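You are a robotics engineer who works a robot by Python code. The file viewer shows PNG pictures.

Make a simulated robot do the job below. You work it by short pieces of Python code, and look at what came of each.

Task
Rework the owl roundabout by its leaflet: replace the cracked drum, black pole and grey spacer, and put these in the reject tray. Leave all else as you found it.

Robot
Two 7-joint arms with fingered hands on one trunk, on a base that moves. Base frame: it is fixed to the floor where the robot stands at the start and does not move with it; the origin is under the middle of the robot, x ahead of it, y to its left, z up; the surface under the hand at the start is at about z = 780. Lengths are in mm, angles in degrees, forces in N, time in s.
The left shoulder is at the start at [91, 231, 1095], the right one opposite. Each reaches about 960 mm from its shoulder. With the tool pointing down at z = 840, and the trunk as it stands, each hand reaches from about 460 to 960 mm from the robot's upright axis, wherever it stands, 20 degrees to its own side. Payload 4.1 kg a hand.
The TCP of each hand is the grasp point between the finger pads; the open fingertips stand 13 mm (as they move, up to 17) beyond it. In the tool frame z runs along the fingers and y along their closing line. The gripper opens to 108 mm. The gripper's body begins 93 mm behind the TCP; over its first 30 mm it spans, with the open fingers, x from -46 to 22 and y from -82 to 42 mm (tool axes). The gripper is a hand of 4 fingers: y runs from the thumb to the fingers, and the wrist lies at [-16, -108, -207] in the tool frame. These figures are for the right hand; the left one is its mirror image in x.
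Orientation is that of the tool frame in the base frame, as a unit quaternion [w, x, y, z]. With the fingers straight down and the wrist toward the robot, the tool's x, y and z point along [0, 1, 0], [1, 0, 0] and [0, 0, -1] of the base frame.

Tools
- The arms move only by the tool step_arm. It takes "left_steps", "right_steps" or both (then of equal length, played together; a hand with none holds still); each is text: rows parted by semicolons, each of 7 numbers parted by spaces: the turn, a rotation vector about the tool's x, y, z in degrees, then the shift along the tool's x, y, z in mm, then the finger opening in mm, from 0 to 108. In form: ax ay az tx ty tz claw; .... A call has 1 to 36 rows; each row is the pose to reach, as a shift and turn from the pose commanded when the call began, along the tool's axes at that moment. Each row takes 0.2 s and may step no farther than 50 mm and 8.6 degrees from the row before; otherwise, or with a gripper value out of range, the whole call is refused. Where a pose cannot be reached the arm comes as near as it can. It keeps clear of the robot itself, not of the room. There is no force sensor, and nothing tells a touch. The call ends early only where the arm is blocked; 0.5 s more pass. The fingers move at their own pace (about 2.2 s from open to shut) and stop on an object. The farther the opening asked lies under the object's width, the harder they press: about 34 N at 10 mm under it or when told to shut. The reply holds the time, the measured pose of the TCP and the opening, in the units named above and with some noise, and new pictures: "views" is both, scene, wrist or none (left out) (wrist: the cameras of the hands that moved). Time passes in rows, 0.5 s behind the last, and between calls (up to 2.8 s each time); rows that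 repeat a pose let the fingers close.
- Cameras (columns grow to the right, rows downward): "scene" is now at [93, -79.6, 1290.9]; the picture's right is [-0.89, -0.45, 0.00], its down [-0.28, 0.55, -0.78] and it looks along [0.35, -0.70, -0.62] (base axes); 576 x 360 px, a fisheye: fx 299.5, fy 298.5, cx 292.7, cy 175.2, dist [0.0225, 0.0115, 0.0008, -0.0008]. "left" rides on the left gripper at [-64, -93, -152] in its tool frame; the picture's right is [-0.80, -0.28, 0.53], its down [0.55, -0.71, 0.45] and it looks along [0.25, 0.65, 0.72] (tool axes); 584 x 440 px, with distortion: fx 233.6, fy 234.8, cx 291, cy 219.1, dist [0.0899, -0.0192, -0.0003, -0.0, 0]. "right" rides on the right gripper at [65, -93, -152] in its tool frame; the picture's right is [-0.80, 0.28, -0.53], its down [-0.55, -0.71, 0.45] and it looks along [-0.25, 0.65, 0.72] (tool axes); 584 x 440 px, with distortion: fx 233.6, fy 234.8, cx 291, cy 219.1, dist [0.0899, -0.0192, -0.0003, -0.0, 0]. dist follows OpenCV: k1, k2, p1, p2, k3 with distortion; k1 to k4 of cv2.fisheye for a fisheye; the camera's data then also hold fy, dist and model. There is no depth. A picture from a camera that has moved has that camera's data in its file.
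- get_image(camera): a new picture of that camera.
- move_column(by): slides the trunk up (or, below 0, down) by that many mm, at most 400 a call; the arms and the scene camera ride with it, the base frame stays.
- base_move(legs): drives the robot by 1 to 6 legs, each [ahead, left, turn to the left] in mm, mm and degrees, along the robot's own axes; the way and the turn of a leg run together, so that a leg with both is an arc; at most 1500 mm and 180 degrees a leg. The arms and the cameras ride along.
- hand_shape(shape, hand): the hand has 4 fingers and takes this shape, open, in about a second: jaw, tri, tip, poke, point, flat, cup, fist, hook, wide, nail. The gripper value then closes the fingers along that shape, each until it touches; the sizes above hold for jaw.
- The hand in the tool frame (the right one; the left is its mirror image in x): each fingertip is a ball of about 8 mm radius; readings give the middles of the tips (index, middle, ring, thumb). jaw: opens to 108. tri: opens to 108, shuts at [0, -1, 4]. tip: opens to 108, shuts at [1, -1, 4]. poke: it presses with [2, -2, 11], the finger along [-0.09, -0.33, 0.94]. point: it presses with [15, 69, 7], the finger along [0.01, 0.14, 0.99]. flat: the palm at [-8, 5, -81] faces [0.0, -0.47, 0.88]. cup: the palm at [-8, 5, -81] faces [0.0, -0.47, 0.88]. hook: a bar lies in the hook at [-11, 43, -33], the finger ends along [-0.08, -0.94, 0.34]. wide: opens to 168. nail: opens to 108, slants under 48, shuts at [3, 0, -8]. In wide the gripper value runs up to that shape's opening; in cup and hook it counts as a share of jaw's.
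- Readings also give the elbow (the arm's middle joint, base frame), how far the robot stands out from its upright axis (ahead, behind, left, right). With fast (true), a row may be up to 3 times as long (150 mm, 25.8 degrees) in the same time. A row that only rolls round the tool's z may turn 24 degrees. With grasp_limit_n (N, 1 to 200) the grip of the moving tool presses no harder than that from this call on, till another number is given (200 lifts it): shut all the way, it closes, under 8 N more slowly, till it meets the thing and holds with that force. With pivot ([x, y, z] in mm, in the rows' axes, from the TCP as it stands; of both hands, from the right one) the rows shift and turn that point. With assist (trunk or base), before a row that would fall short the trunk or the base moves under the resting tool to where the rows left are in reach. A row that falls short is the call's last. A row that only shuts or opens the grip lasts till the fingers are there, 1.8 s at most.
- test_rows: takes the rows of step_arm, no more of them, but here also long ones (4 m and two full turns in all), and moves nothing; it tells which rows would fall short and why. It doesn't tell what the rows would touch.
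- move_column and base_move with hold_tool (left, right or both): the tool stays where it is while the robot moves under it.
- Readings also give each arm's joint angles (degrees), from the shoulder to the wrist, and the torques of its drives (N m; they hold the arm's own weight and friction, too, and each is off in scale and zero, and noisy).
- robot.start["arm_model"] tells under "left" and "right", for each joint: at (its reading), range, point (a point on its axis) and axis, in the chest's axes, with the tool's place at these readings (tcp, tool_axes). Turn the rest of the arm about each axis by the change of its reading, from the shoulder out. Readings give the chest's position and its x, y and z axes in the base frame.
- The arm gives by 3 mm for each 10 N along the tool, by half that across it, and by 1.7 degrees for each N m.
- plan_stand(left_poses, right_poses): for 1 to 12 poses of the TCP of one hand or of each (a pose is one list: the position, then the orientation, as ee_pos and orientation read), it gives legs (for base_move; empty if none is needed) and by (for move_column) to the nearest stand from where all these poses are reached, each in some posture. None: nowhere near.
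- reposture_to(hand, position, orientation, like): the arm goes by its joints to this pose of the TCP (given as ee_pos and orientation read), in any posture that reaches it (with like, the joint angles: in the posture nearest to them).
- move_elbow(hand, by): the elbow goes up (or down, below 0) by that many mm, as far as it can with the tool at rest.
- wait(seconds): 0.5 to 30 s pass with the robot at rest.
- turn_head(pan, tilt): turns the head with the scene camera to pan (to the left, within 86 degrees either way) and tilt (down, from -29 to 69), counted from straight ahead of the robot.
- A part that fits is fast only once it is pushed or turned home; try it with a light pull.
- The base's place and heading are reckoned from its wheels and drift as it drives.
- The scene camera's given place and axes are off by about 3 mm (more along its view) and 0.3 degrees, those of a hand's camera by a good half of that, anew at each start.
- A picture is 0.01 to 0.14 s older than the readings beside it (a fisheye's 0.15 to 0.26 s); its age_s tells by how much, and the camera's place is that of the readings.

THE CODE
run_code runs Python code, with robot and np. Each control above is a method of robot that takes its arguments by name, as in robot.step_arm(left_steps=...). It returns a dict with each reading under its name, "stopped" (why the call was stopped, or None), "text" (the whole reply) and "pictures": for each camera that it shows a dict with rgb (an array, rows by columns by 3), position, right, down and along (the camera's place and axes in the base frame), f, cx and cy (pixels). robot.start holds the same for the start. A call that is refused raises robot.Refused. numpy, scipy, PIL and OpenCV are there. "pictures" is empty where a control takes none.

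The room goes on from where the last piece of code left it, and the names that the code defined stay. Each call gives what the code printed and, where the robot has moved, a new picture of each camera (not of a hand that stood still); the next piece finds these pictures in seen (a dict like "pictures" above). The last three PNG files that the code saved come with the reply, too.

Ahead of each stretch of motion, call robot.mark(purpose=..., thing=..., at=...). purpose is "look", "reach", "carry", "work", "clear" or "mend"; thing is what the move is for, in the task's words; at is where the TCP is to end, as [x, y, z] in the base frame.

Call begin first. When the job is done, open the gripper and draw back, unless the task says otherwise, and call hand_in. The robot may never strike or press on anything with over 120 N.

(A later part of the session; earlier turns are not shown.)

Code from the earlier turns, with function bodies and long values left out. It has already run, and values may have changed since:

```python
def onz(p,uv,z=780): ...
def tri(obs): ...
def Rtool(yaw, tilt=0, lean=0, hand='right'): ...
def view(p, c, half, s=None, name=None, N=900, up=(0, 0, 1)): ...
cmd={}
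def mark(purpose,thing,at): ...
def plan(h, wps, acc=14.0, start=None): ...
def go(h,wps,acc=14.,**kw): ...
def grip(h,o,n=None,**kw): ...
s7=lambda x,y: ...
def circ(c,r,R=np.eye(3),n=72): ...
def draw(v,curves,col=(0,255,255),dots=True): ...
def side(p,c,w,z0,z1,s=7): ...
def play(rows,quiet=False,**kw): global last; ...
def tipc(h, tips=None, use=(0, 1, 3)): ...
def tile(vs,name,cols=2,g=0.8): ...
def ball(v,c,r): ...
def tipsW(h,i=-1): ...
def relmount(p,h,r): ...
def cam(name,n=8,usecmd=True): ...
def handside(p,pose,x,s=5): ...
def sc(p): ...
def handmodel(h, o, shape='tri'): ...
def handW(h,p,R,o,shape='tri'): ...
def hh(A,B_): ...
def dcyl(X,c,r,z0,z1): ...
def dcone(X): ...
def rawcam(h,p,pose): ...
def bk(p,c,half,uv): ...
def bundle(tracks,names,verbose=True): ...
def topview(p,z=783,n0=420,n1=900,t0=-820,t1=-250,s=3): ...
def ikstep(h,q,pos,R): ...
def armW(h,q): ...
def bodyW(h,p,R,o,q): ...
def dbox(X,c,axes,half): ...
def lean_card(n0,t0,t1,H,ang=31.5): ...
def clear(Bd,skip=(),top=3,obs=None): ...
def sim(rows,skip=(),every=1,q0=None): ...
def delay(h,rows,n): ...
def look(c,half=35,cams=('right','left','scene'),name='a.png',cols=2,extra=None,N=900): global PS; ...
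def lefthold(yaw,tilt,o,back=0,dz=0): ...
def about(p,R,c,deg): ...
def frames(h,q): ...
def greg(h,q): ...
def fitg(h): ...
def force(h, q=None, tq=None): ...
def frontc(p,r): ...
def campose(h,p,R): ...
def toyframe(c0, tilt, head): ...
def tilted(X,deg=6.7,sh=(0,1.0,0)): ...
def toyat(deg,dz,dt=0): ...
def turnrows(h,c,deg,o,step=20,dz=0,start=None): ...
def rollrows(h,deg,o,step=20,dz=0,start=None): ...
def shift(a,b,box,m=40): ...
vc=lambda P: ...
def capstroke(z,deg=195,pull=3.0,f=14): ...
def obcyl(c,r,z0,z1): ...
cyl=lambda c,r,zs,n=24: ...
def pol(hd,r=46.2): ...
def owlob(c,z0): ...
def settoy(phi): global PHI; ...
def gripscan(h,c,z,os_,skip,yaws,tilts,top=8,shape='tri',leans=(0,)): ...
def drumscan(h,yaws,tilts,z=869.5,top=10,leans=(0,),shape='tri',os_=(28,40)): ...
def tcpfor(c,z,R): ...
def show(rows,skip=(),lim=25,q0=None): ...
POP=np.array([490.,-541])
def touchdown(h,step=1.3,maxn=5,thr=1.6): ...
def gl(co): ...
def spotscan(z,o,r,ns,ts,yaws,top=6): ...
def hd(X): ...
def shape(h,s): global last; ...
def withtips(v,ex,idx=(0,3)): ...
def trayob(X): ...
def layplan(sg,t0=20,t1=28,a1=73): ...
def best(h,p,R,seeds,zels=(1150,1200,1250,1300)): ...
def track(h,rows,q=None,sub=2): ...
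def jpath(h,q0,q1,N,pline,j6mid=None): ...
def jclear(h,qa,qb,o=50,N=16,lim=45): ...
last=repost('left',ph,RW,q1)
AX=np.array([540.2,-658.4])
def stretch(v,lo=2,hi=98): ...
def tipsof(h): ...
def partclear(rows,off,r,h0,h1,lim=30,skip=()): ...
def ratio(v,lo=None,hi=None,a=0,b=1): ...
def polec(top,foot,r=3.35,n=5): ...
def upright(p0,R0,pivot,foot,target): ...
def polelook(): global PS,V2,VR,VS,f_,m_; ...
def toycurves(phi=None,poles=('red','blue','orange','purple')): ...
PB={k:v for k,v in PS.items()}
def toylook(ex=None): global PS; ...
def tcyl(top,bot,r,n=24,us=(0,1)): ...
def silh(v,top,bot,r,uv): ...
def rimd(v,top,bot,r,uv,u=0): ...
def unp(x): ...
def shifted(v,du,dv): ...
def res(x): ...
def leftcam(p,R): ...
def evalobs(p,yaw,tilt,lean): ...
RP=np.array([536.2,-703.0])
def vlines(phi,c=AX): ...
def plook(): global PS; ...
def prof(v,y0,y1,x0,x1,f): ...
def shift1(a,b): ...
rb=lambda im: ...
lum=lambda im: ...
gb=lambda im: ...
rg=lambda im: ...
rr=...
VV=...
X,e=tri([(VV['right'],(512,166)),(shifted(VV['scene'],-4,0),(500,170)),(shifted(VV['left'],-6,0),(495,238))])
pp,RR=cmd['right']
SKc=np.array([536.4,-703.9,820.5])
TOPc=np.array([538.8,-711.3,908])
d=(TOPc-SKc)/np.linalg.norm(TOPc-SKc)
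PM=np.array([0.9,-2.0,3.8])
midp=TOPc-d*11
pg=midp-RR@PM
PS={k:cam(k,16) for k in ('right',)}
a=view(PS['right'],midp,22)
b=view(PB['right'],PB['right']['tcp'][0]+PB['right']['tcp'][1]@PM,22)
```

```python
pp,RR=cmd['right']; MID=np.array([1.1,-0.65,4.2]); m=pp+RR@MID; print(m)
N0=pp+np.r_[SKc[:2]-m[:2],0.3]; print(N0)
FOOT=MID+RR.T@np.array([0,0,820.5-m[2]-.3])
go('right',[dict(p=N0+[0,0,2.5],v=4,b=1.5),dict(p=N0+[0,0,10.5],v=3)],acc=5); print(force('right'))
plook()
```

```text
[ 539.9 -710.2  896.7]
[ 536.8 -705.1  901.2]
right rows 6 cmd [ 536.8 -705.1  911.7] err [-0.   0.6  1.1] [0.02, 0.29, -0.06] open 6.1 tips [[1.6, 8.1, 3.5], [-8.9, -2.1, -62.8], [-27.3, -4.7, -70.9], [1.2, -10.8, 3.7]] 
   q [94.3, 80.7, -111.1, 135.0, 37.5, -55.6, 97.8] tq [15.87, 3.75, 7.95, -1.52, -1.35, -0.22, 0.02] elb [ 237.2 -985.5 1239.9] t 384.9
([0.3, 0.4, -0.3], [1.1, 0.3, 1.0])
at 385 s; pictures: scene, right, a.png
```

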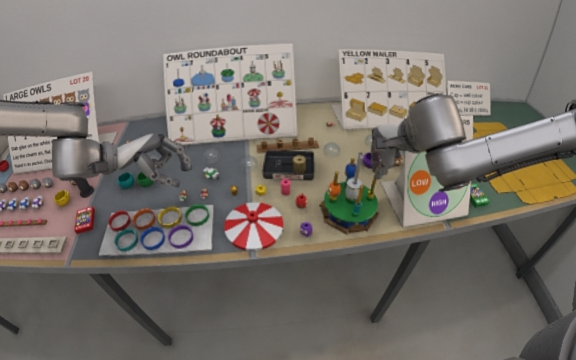

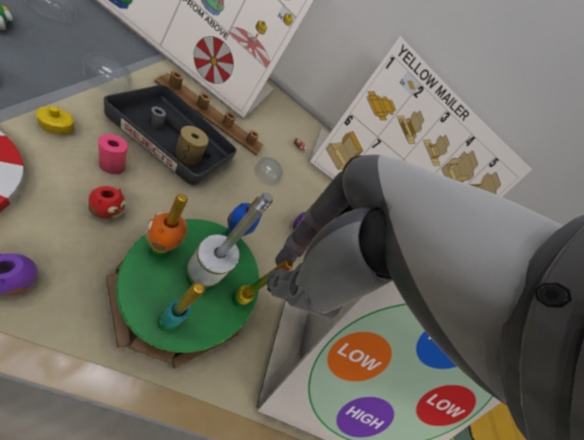

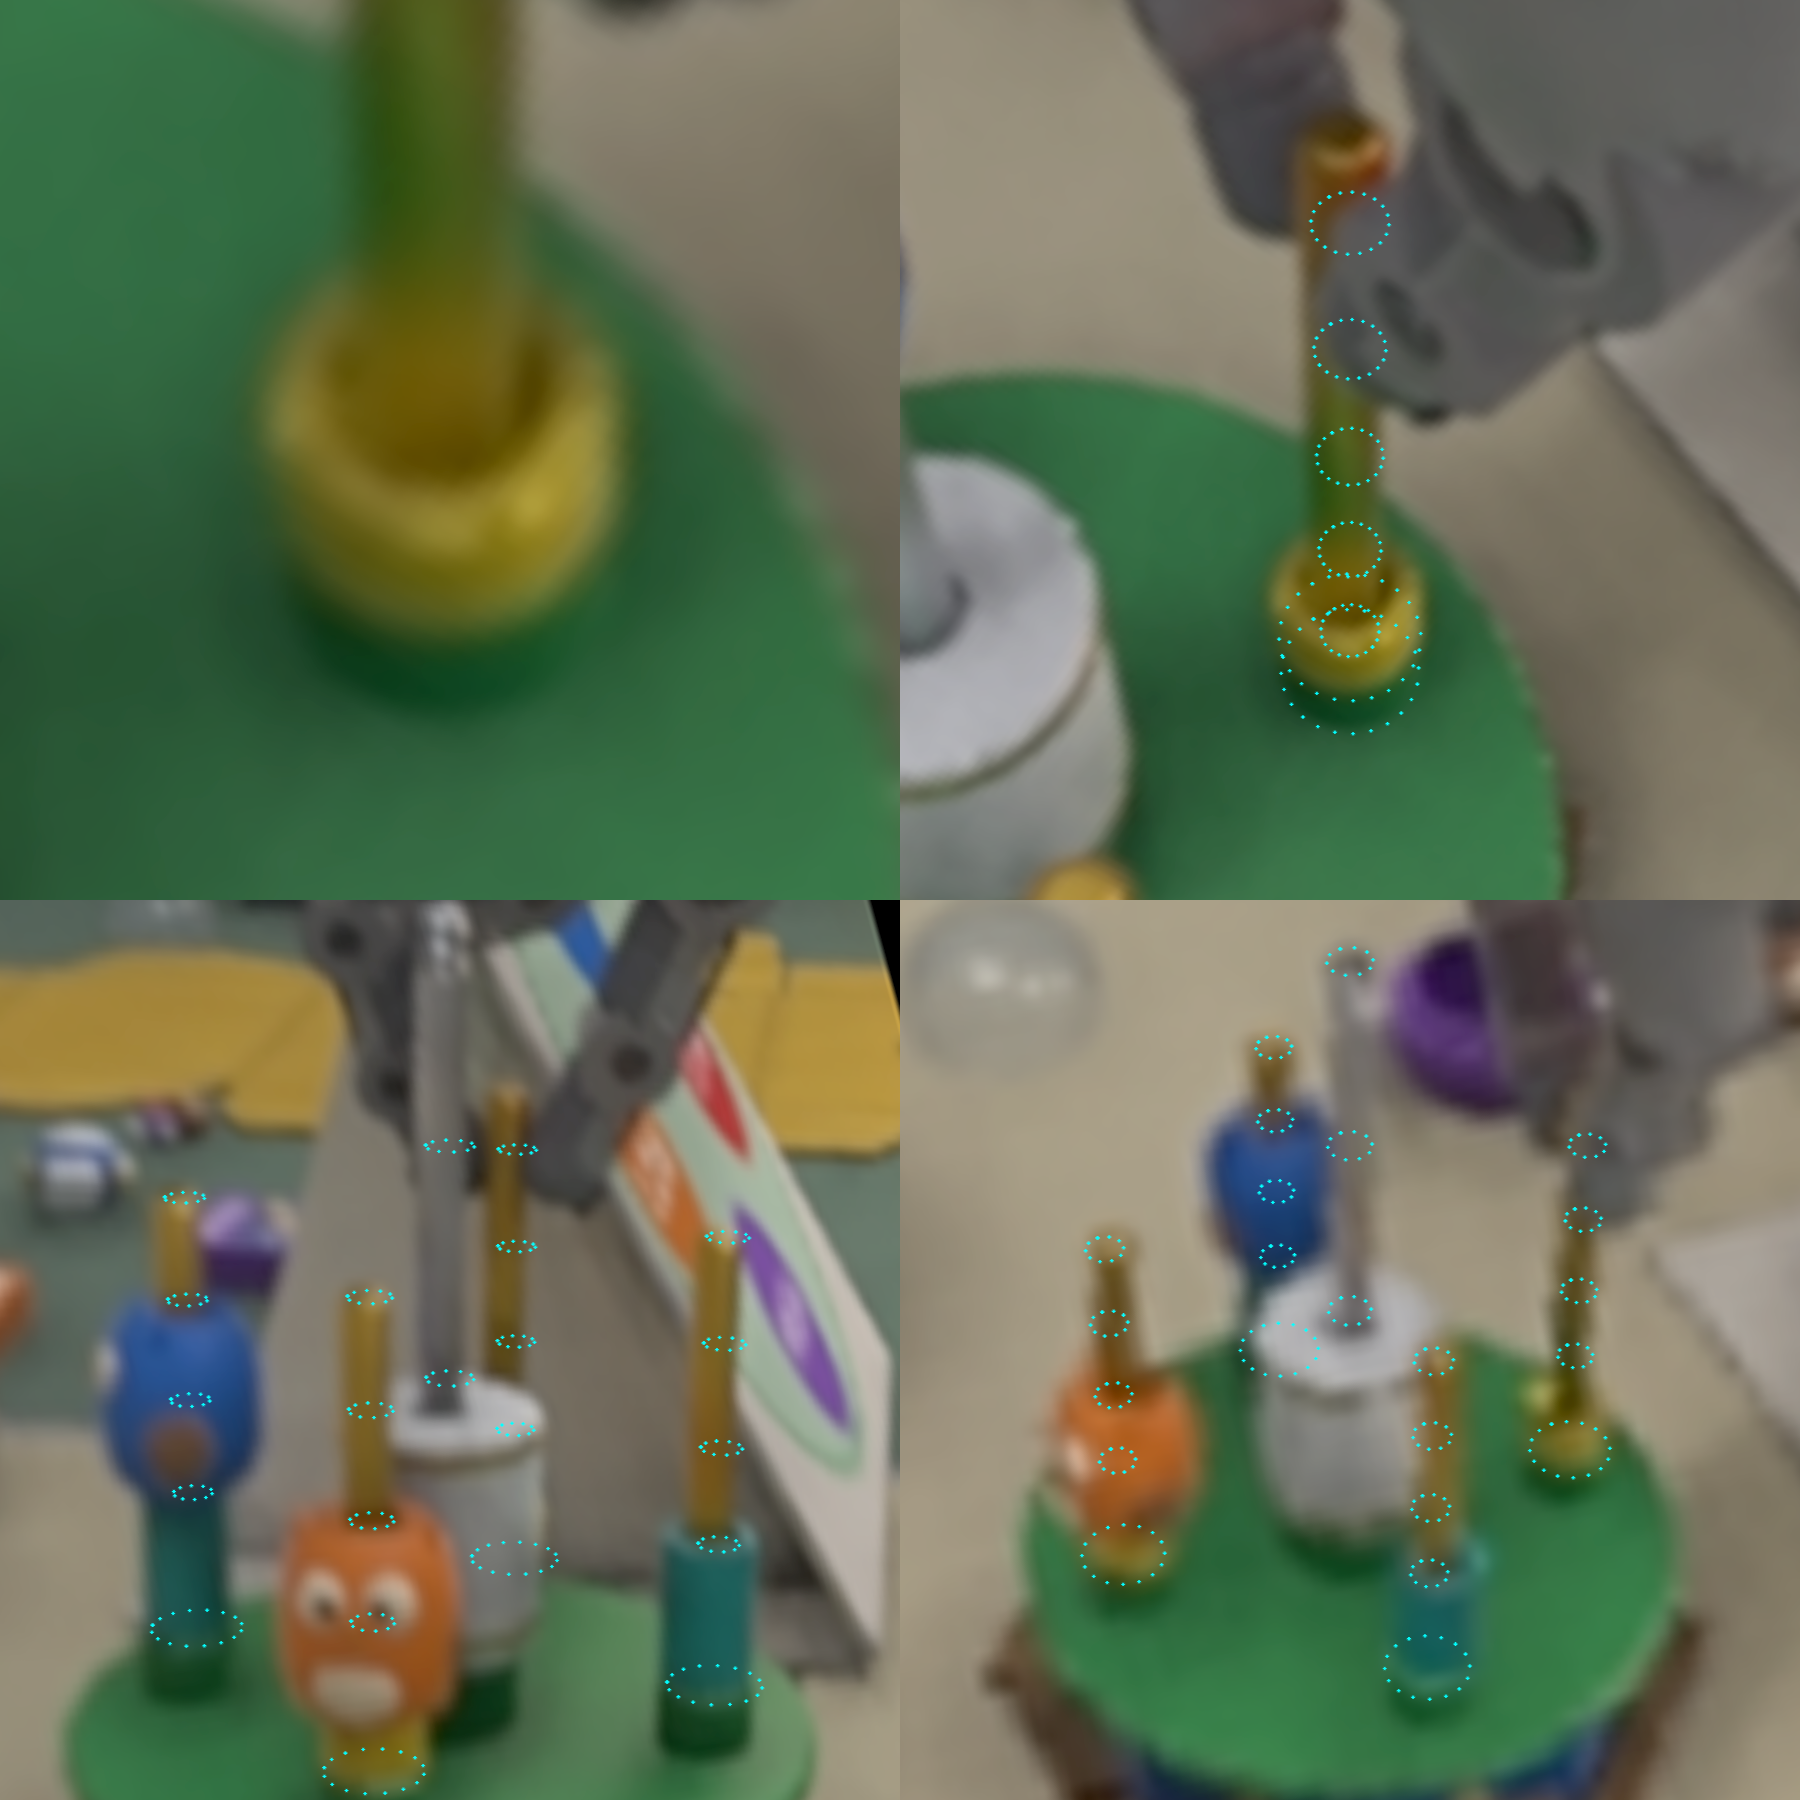

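```python
pp,RR=cmd['right']; N0=np.array([537.2,-705.1,901.2])
mark('work','press the gold pole home',N0+[0,-4.5,-8])
W=[(0,0,9.5),(0,0,7.5),(0,0,5),(0,0,2.5),(0,0,0.5),(0,-1.2,-1),(0,-3,-2.8),(0,-4,-4.8),(0,-4.4,-6.8),(0,-4.6,-8.2)]
play({'right':[(N0+w,RR,0) for w in W]},grasp_limit_n=11); print(force('right'))
plook()
```

```text
right rows 10 cmd [ 537.2 -709.7  893. ] err [ 0.5 -0.2  3.9] [0.05, -0.03, 0.01] open 3.7 tips [[1.5, 6.9, 4.2], [-8.9, -2.1, -62.8], [-27.3, -4.7, -70.9], [1.2, -10.8, 3.7]] 
   q [91.6, 80.5, -111.0, 134.1, 34.4, -54.8, 98.6] tq [10.94, 1.9, 4.52, -0.7, -0.06, 0.01, -0.06] elb [ 238.2 -988.7 1229.4] t 387.2
([-0.4, -0.7, 10.3], [1.1, 0.4, 1.0])
at 387 s; pictures: scene, right, a.png
```

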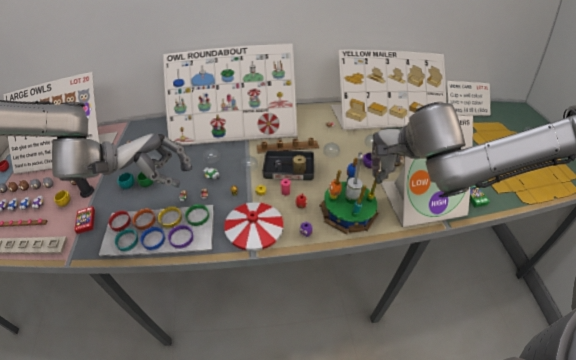

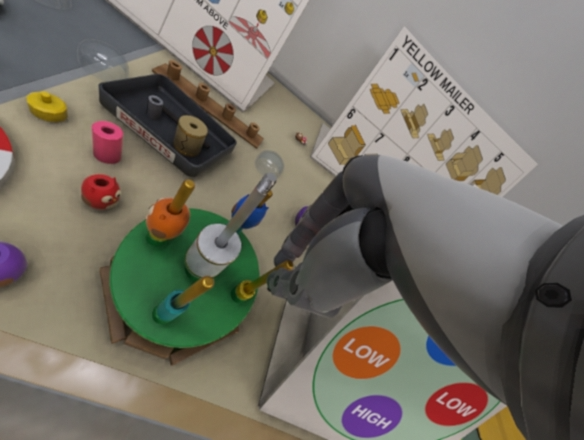

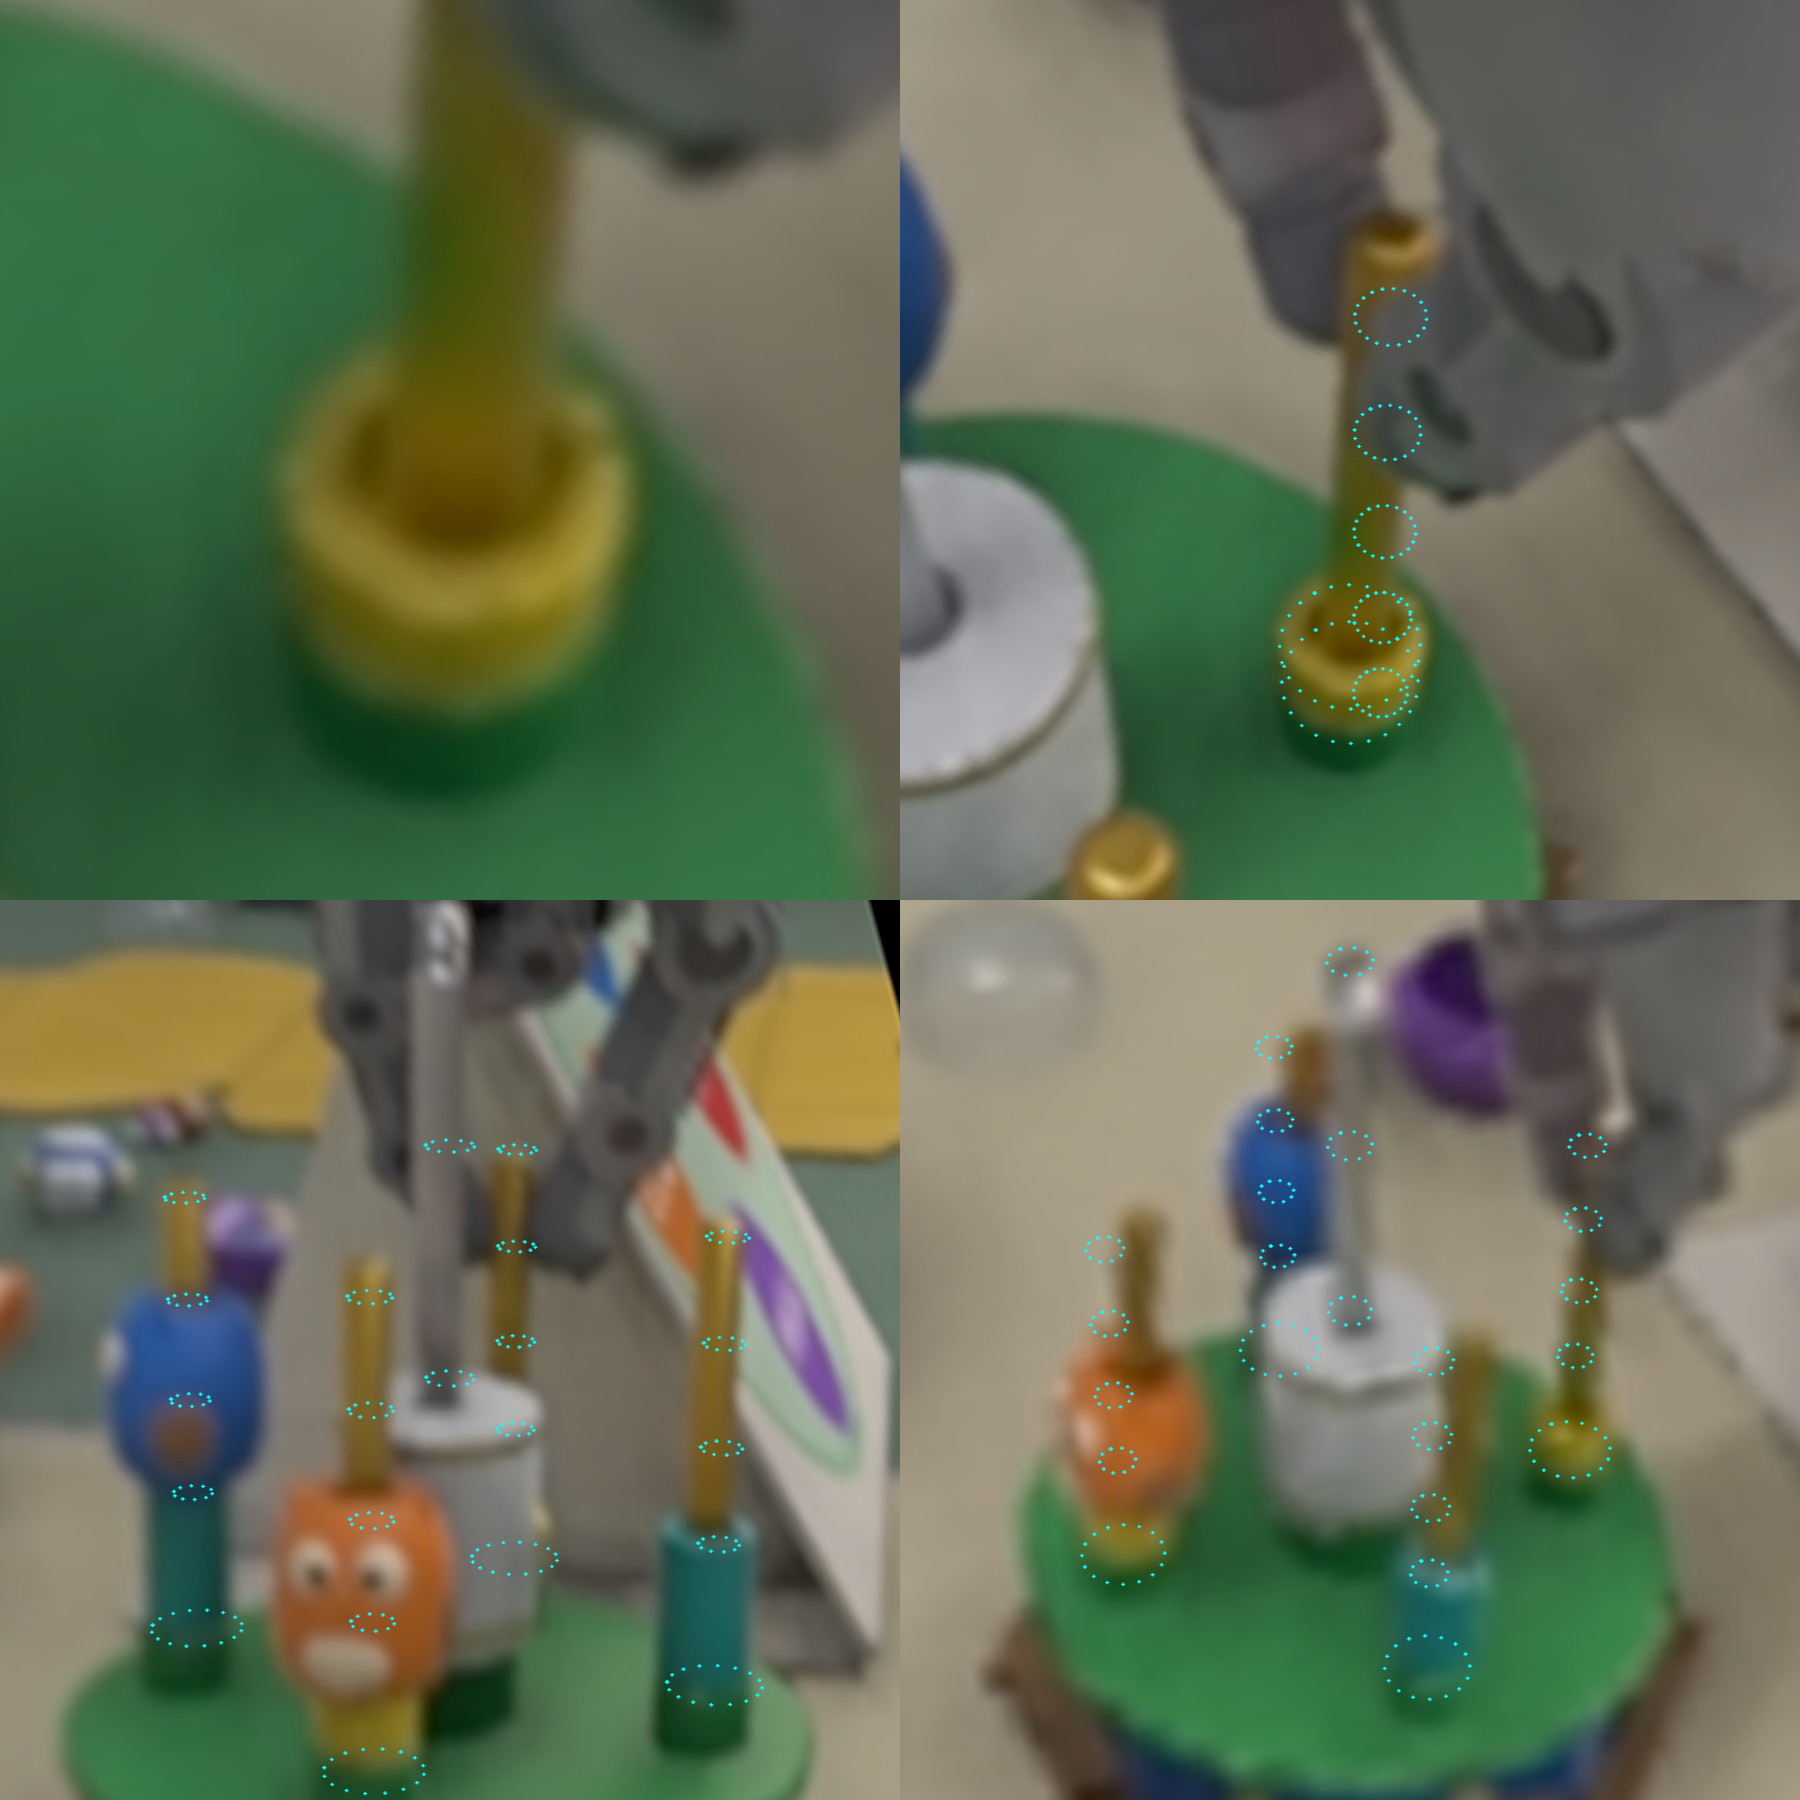

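```python
pp,RR=cmd['right']
W=[(0,-4.4,-6),(0,-4,-3.8),(0,-2.8,-2.2),(0,-1.3,-1.2),(0,-0.2,-0.6)]
play({'right':[(N0+w,RR,0) for w in W]},grasp_limit_n=6,quiet=True); print(force('right'))
grip('right',24)
Lb0=cam('left',32); Rb0=cam('right',16)
tile([draw(view(Lb0,np.r_[AX,885],75),vlines(263.5)),draw(view(Rb0,np.r_[RP,872],45),vlines(263.5))],'a.png')
```

```text
([-0.1, 0.0, -0.1], [1.1, 0.4, 1.0])
right rows 1 cmd [ 537.2 -705.3  900.6] err [-0.6  0.2  1.6] [-0.05, 0.2, -0.06] open 24.5 tips [[0.2, 18.9, 3.6], [-9.2, -4.3, -53.1], [-27.0, -7.1, -60.3], [-1.2, -20.3, 3.0]] 
   q [92.2, 80.2, -110.7, 134.5, 35.6, -55.5, 98.5] tq [15.53, 3.47, 7.92, -1.24, -1.43, -0.19, 0.02] elb [ 244.  -983.1 1230.1] t 390.3
at 390 s; pictures: scene, right, a.png
```

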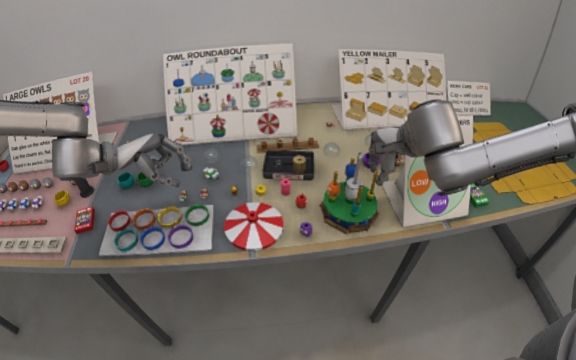

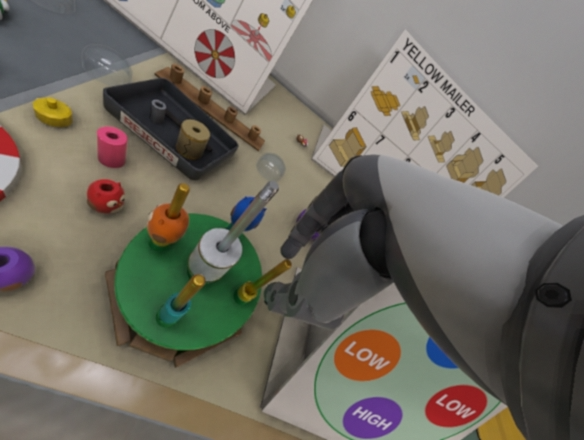

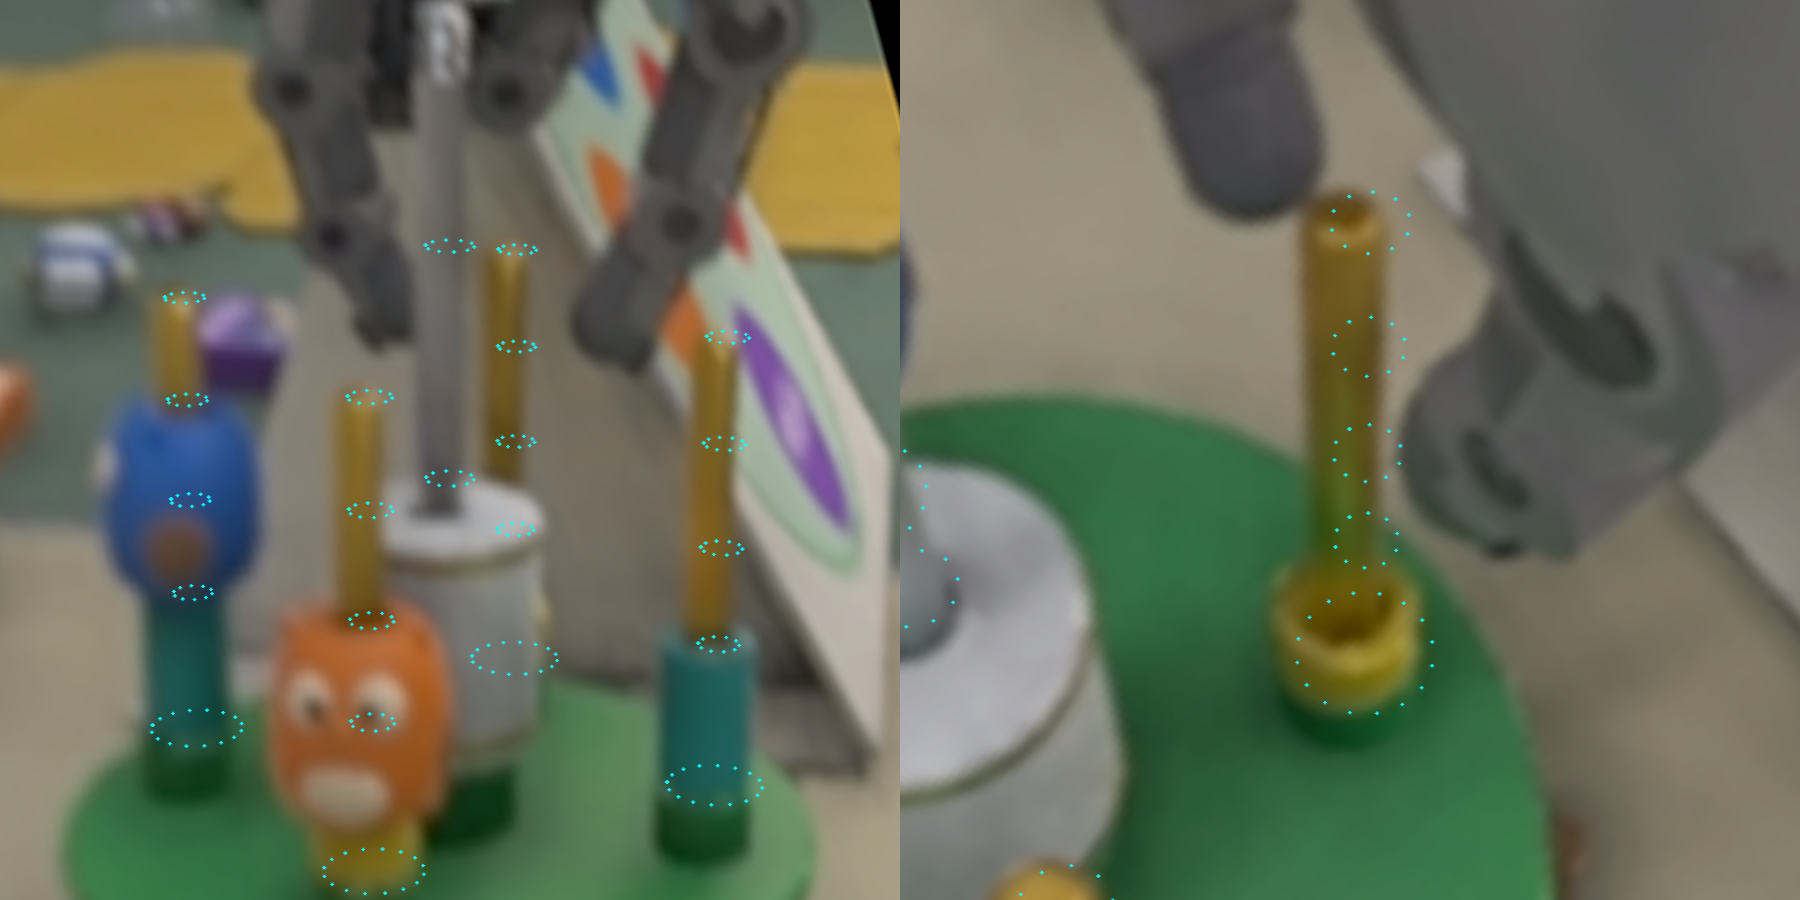

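```python
pp,RR=cmd['right']
mark('work','check that the gold pole is fast',pp+[11.5,2,0])
play({'right':[(pp+w,RR,24) for w in [(2.5,0.7,0),(6,1.6,0),(8.5,2,0),(10.2,2,0),(11.5,2,0)]]})
Lb1=cam('left',32); Rb1=cam('right',16)
tile([draw(view(Lb0,np.r_[AX,885],75),vlines(263.5)),draw(view(Lb1,np.r_[AX,885],75),vlines(263.5)),draw(view(Rb0,np.r_[AX,865],75),vlines(263.5)),draw(view(Rb1,np.r_[AX,865],75),vlines(263.5))],'a.png')
```

```text
right rows 5 cmd [ 548.7 -703.3  900.6] err [ 0.1 -0.8 -0.6] [0.02, 0.29, -0.06] open 24.6 tips [[0.2, 18.9, 3.6], [-9.3, -3.7, -50.8], [-27.0, -8.5, -59.2], [-1.2, -20.3, 3.0]] 
   q [92.4, 79.0, -110.2, 132.6, 36.8, -54.9, 97.8] tq [16.59, 3.48, 8.0, -1.61, -1.42, -0.17, 0.03] elb [ 250.6 -983.1 1232. ] t 391.6
at 392 s; pictures: scene, right, a.png
```

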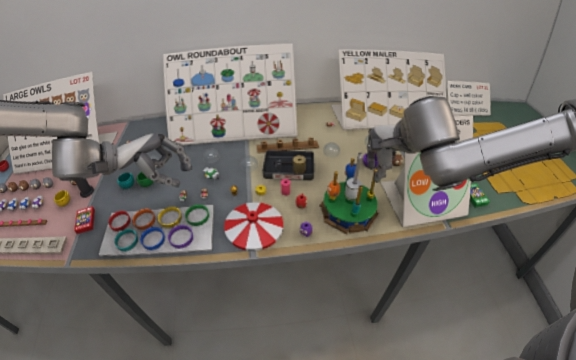

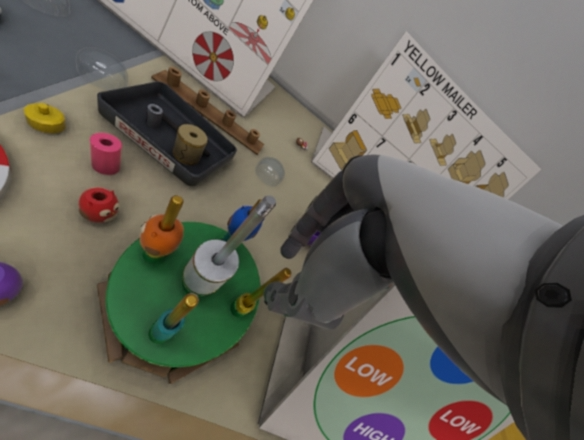

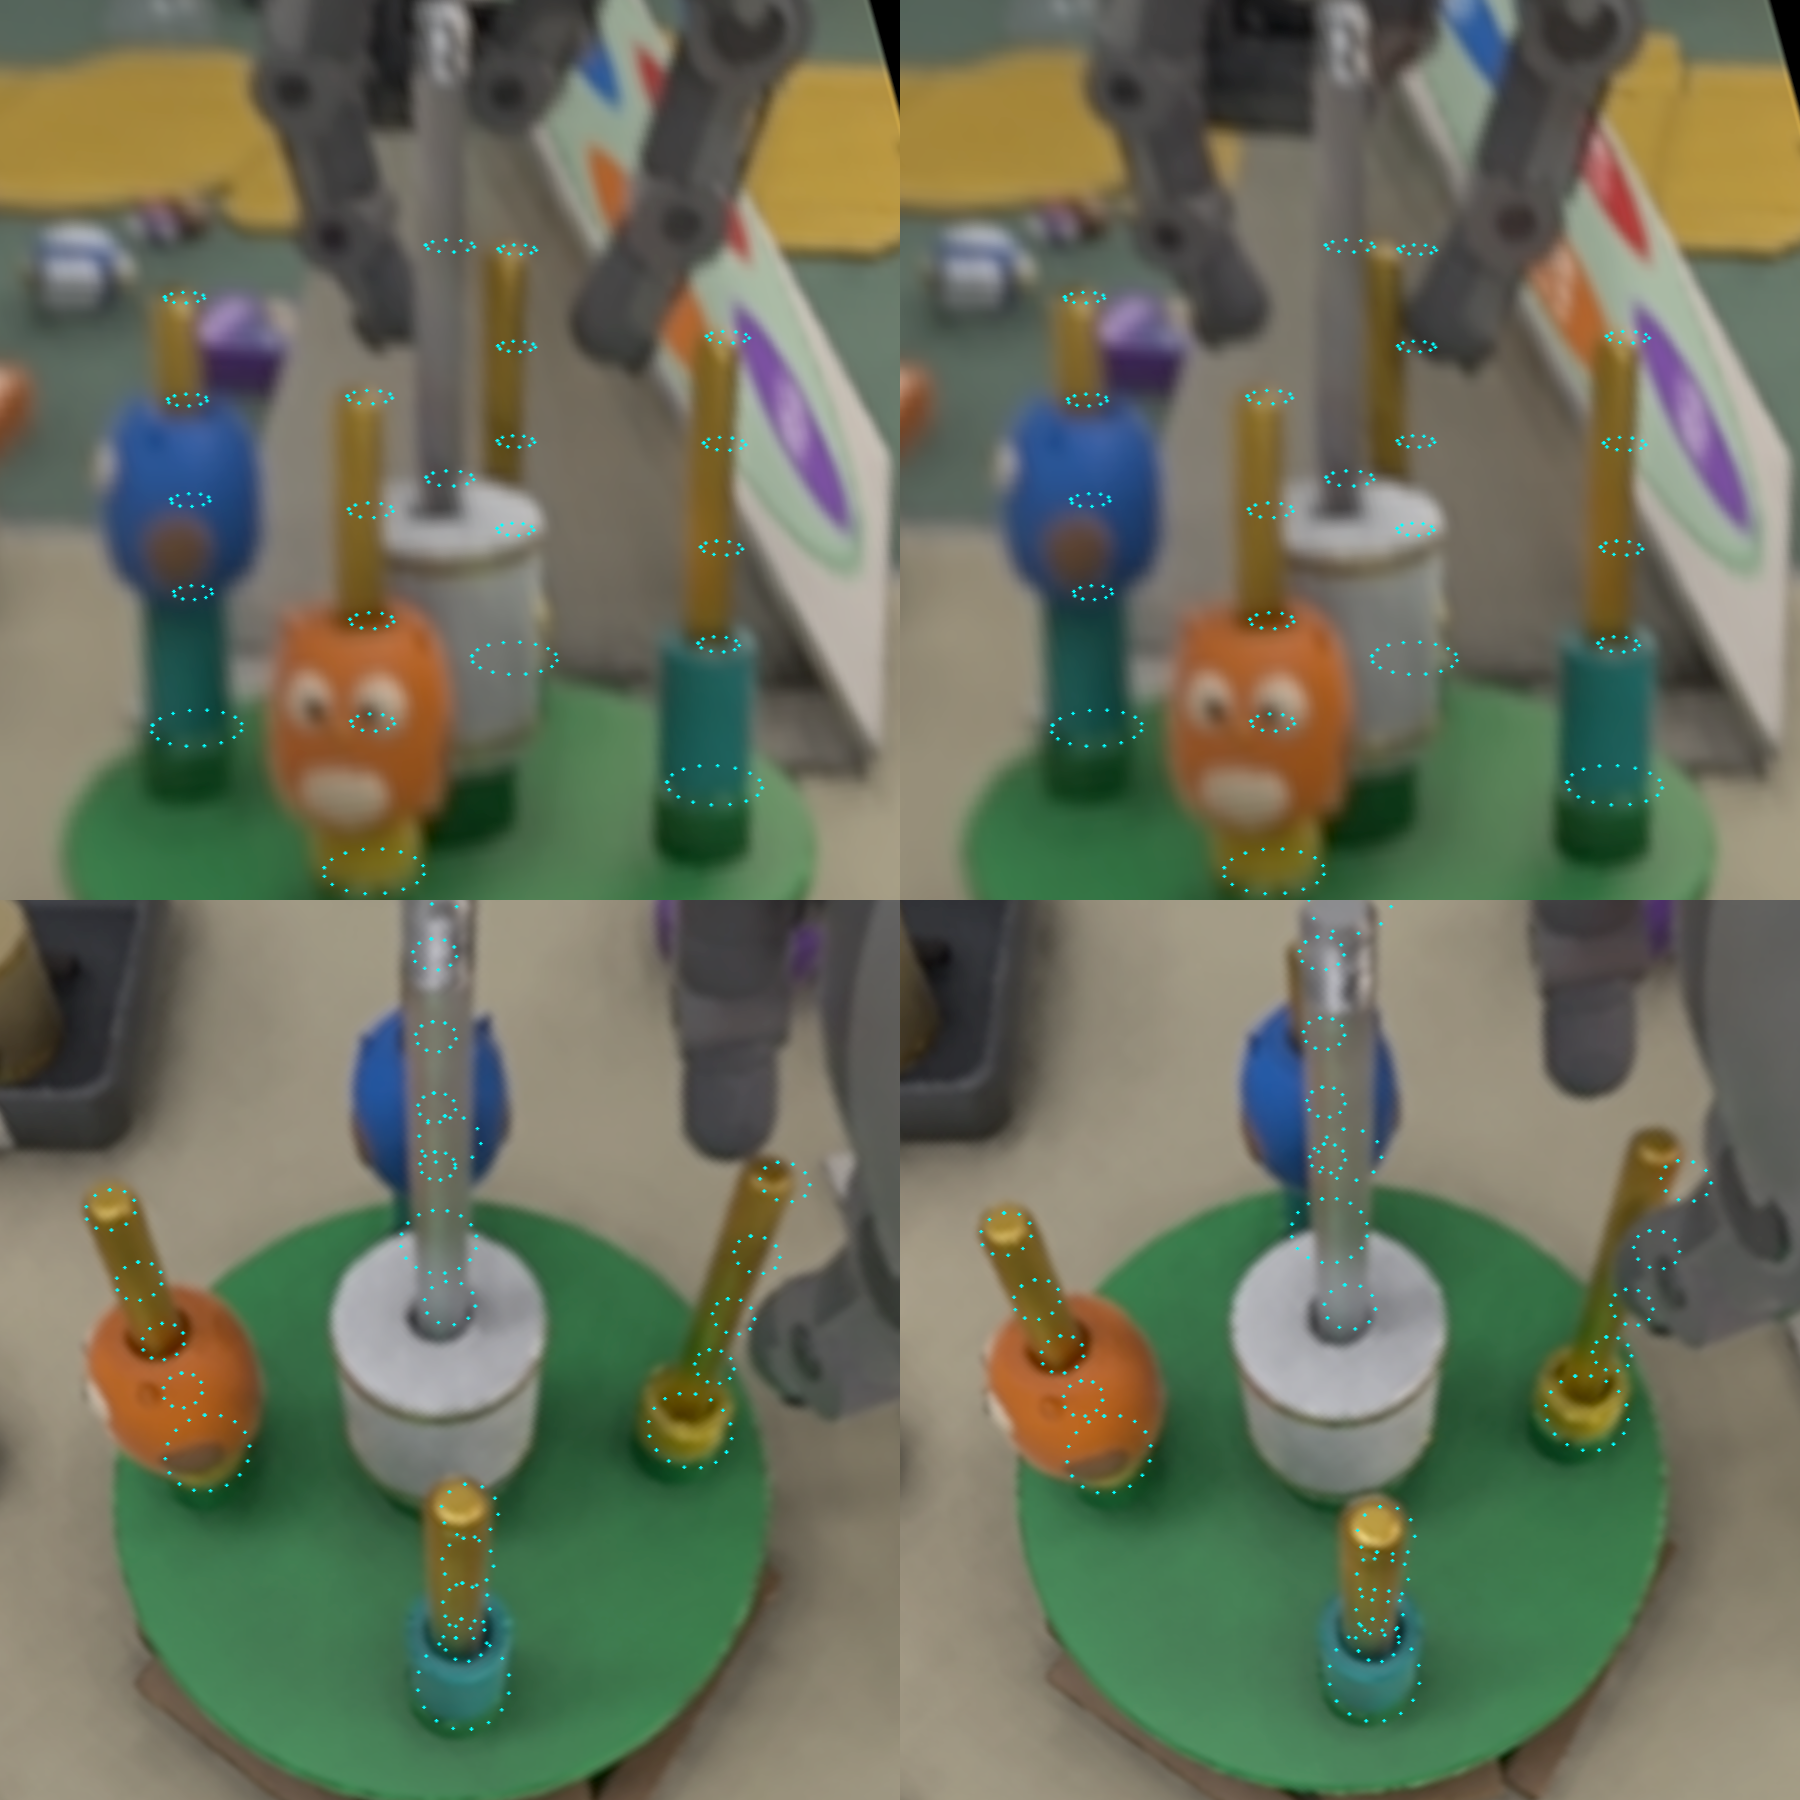

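```python
pp,RR=cmd['right']
RPo=Rtool(65,-8)
mark('clear','gold pole',(530,-660,1010))
r1=[(pp+w,RR,24) for w in [(-1.2,0,0),(-3,0,0),(-5.5,-0.5,0.5),(-8.5,-1,3)]]
r2=plan('right',[dict(p=(538.5,-704.5,935),v=20,b=10),dict(p=(537,-704,1005),v=36,b=35),dict(p=(510,-590,1005),R=Rtool(35,-4),v=40,b=50),dict(p=(POP[0],POP[1],905),R=RPo,v=36)],start=r1[-1][:2])
rr=r1+r2; q=show({'right':rr})
H=handW('right',rr[-1][0],RPo,108,'tri'); print(clear(H))
play({'right':rr},quiet=True)
mark('reach','purple owl',(*POP,797))
shape('right','tri')
PS={k:cam(k,16) for k in ('right','left','scene')}
ex=cyl(POP,14.3,[795],24)+cyl(POP,4.5,[811.5],12)
tile([draw(view(PS['right'],np.r_[POP,800],30),ex),draw(view(PS['left'],np.r_[POP,800],30),ex),draw(view(PS['right'],np.r_[AX,870],90),vlines(263.5)),draw(view(PS['scene'],np.r_[AX,870],85),vlines(263.5))],'a.png')
```

```text
rows 21 arm-arm (215.8, 'indextip', 'index', 20)
  right [('t_pole_red', -5.8, 'thumbtip', 0), ('t_owl_blue', 24.0, 'indextip', 0), ] q [  98.9   67.1 -109.8  134.3   51.4  -30.1   41.9] elb [ 312.3 -924.2 1248.5]
[(45.3, 't_pole_purple', 'thumbtip'), (59.5, 't_sp_purple', 'thumbtip'), (61.6, 't_owl_orange', 'thumbtip')]
right tri None [[9.2, 61.0, 3.5], [-10.1, 55.2, 3.8], [-27.0, -8.5, -59.2], [-6.9, -61.0, 2.4]] 397.3
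at 397 s; pictures: scene, right, a.png
```

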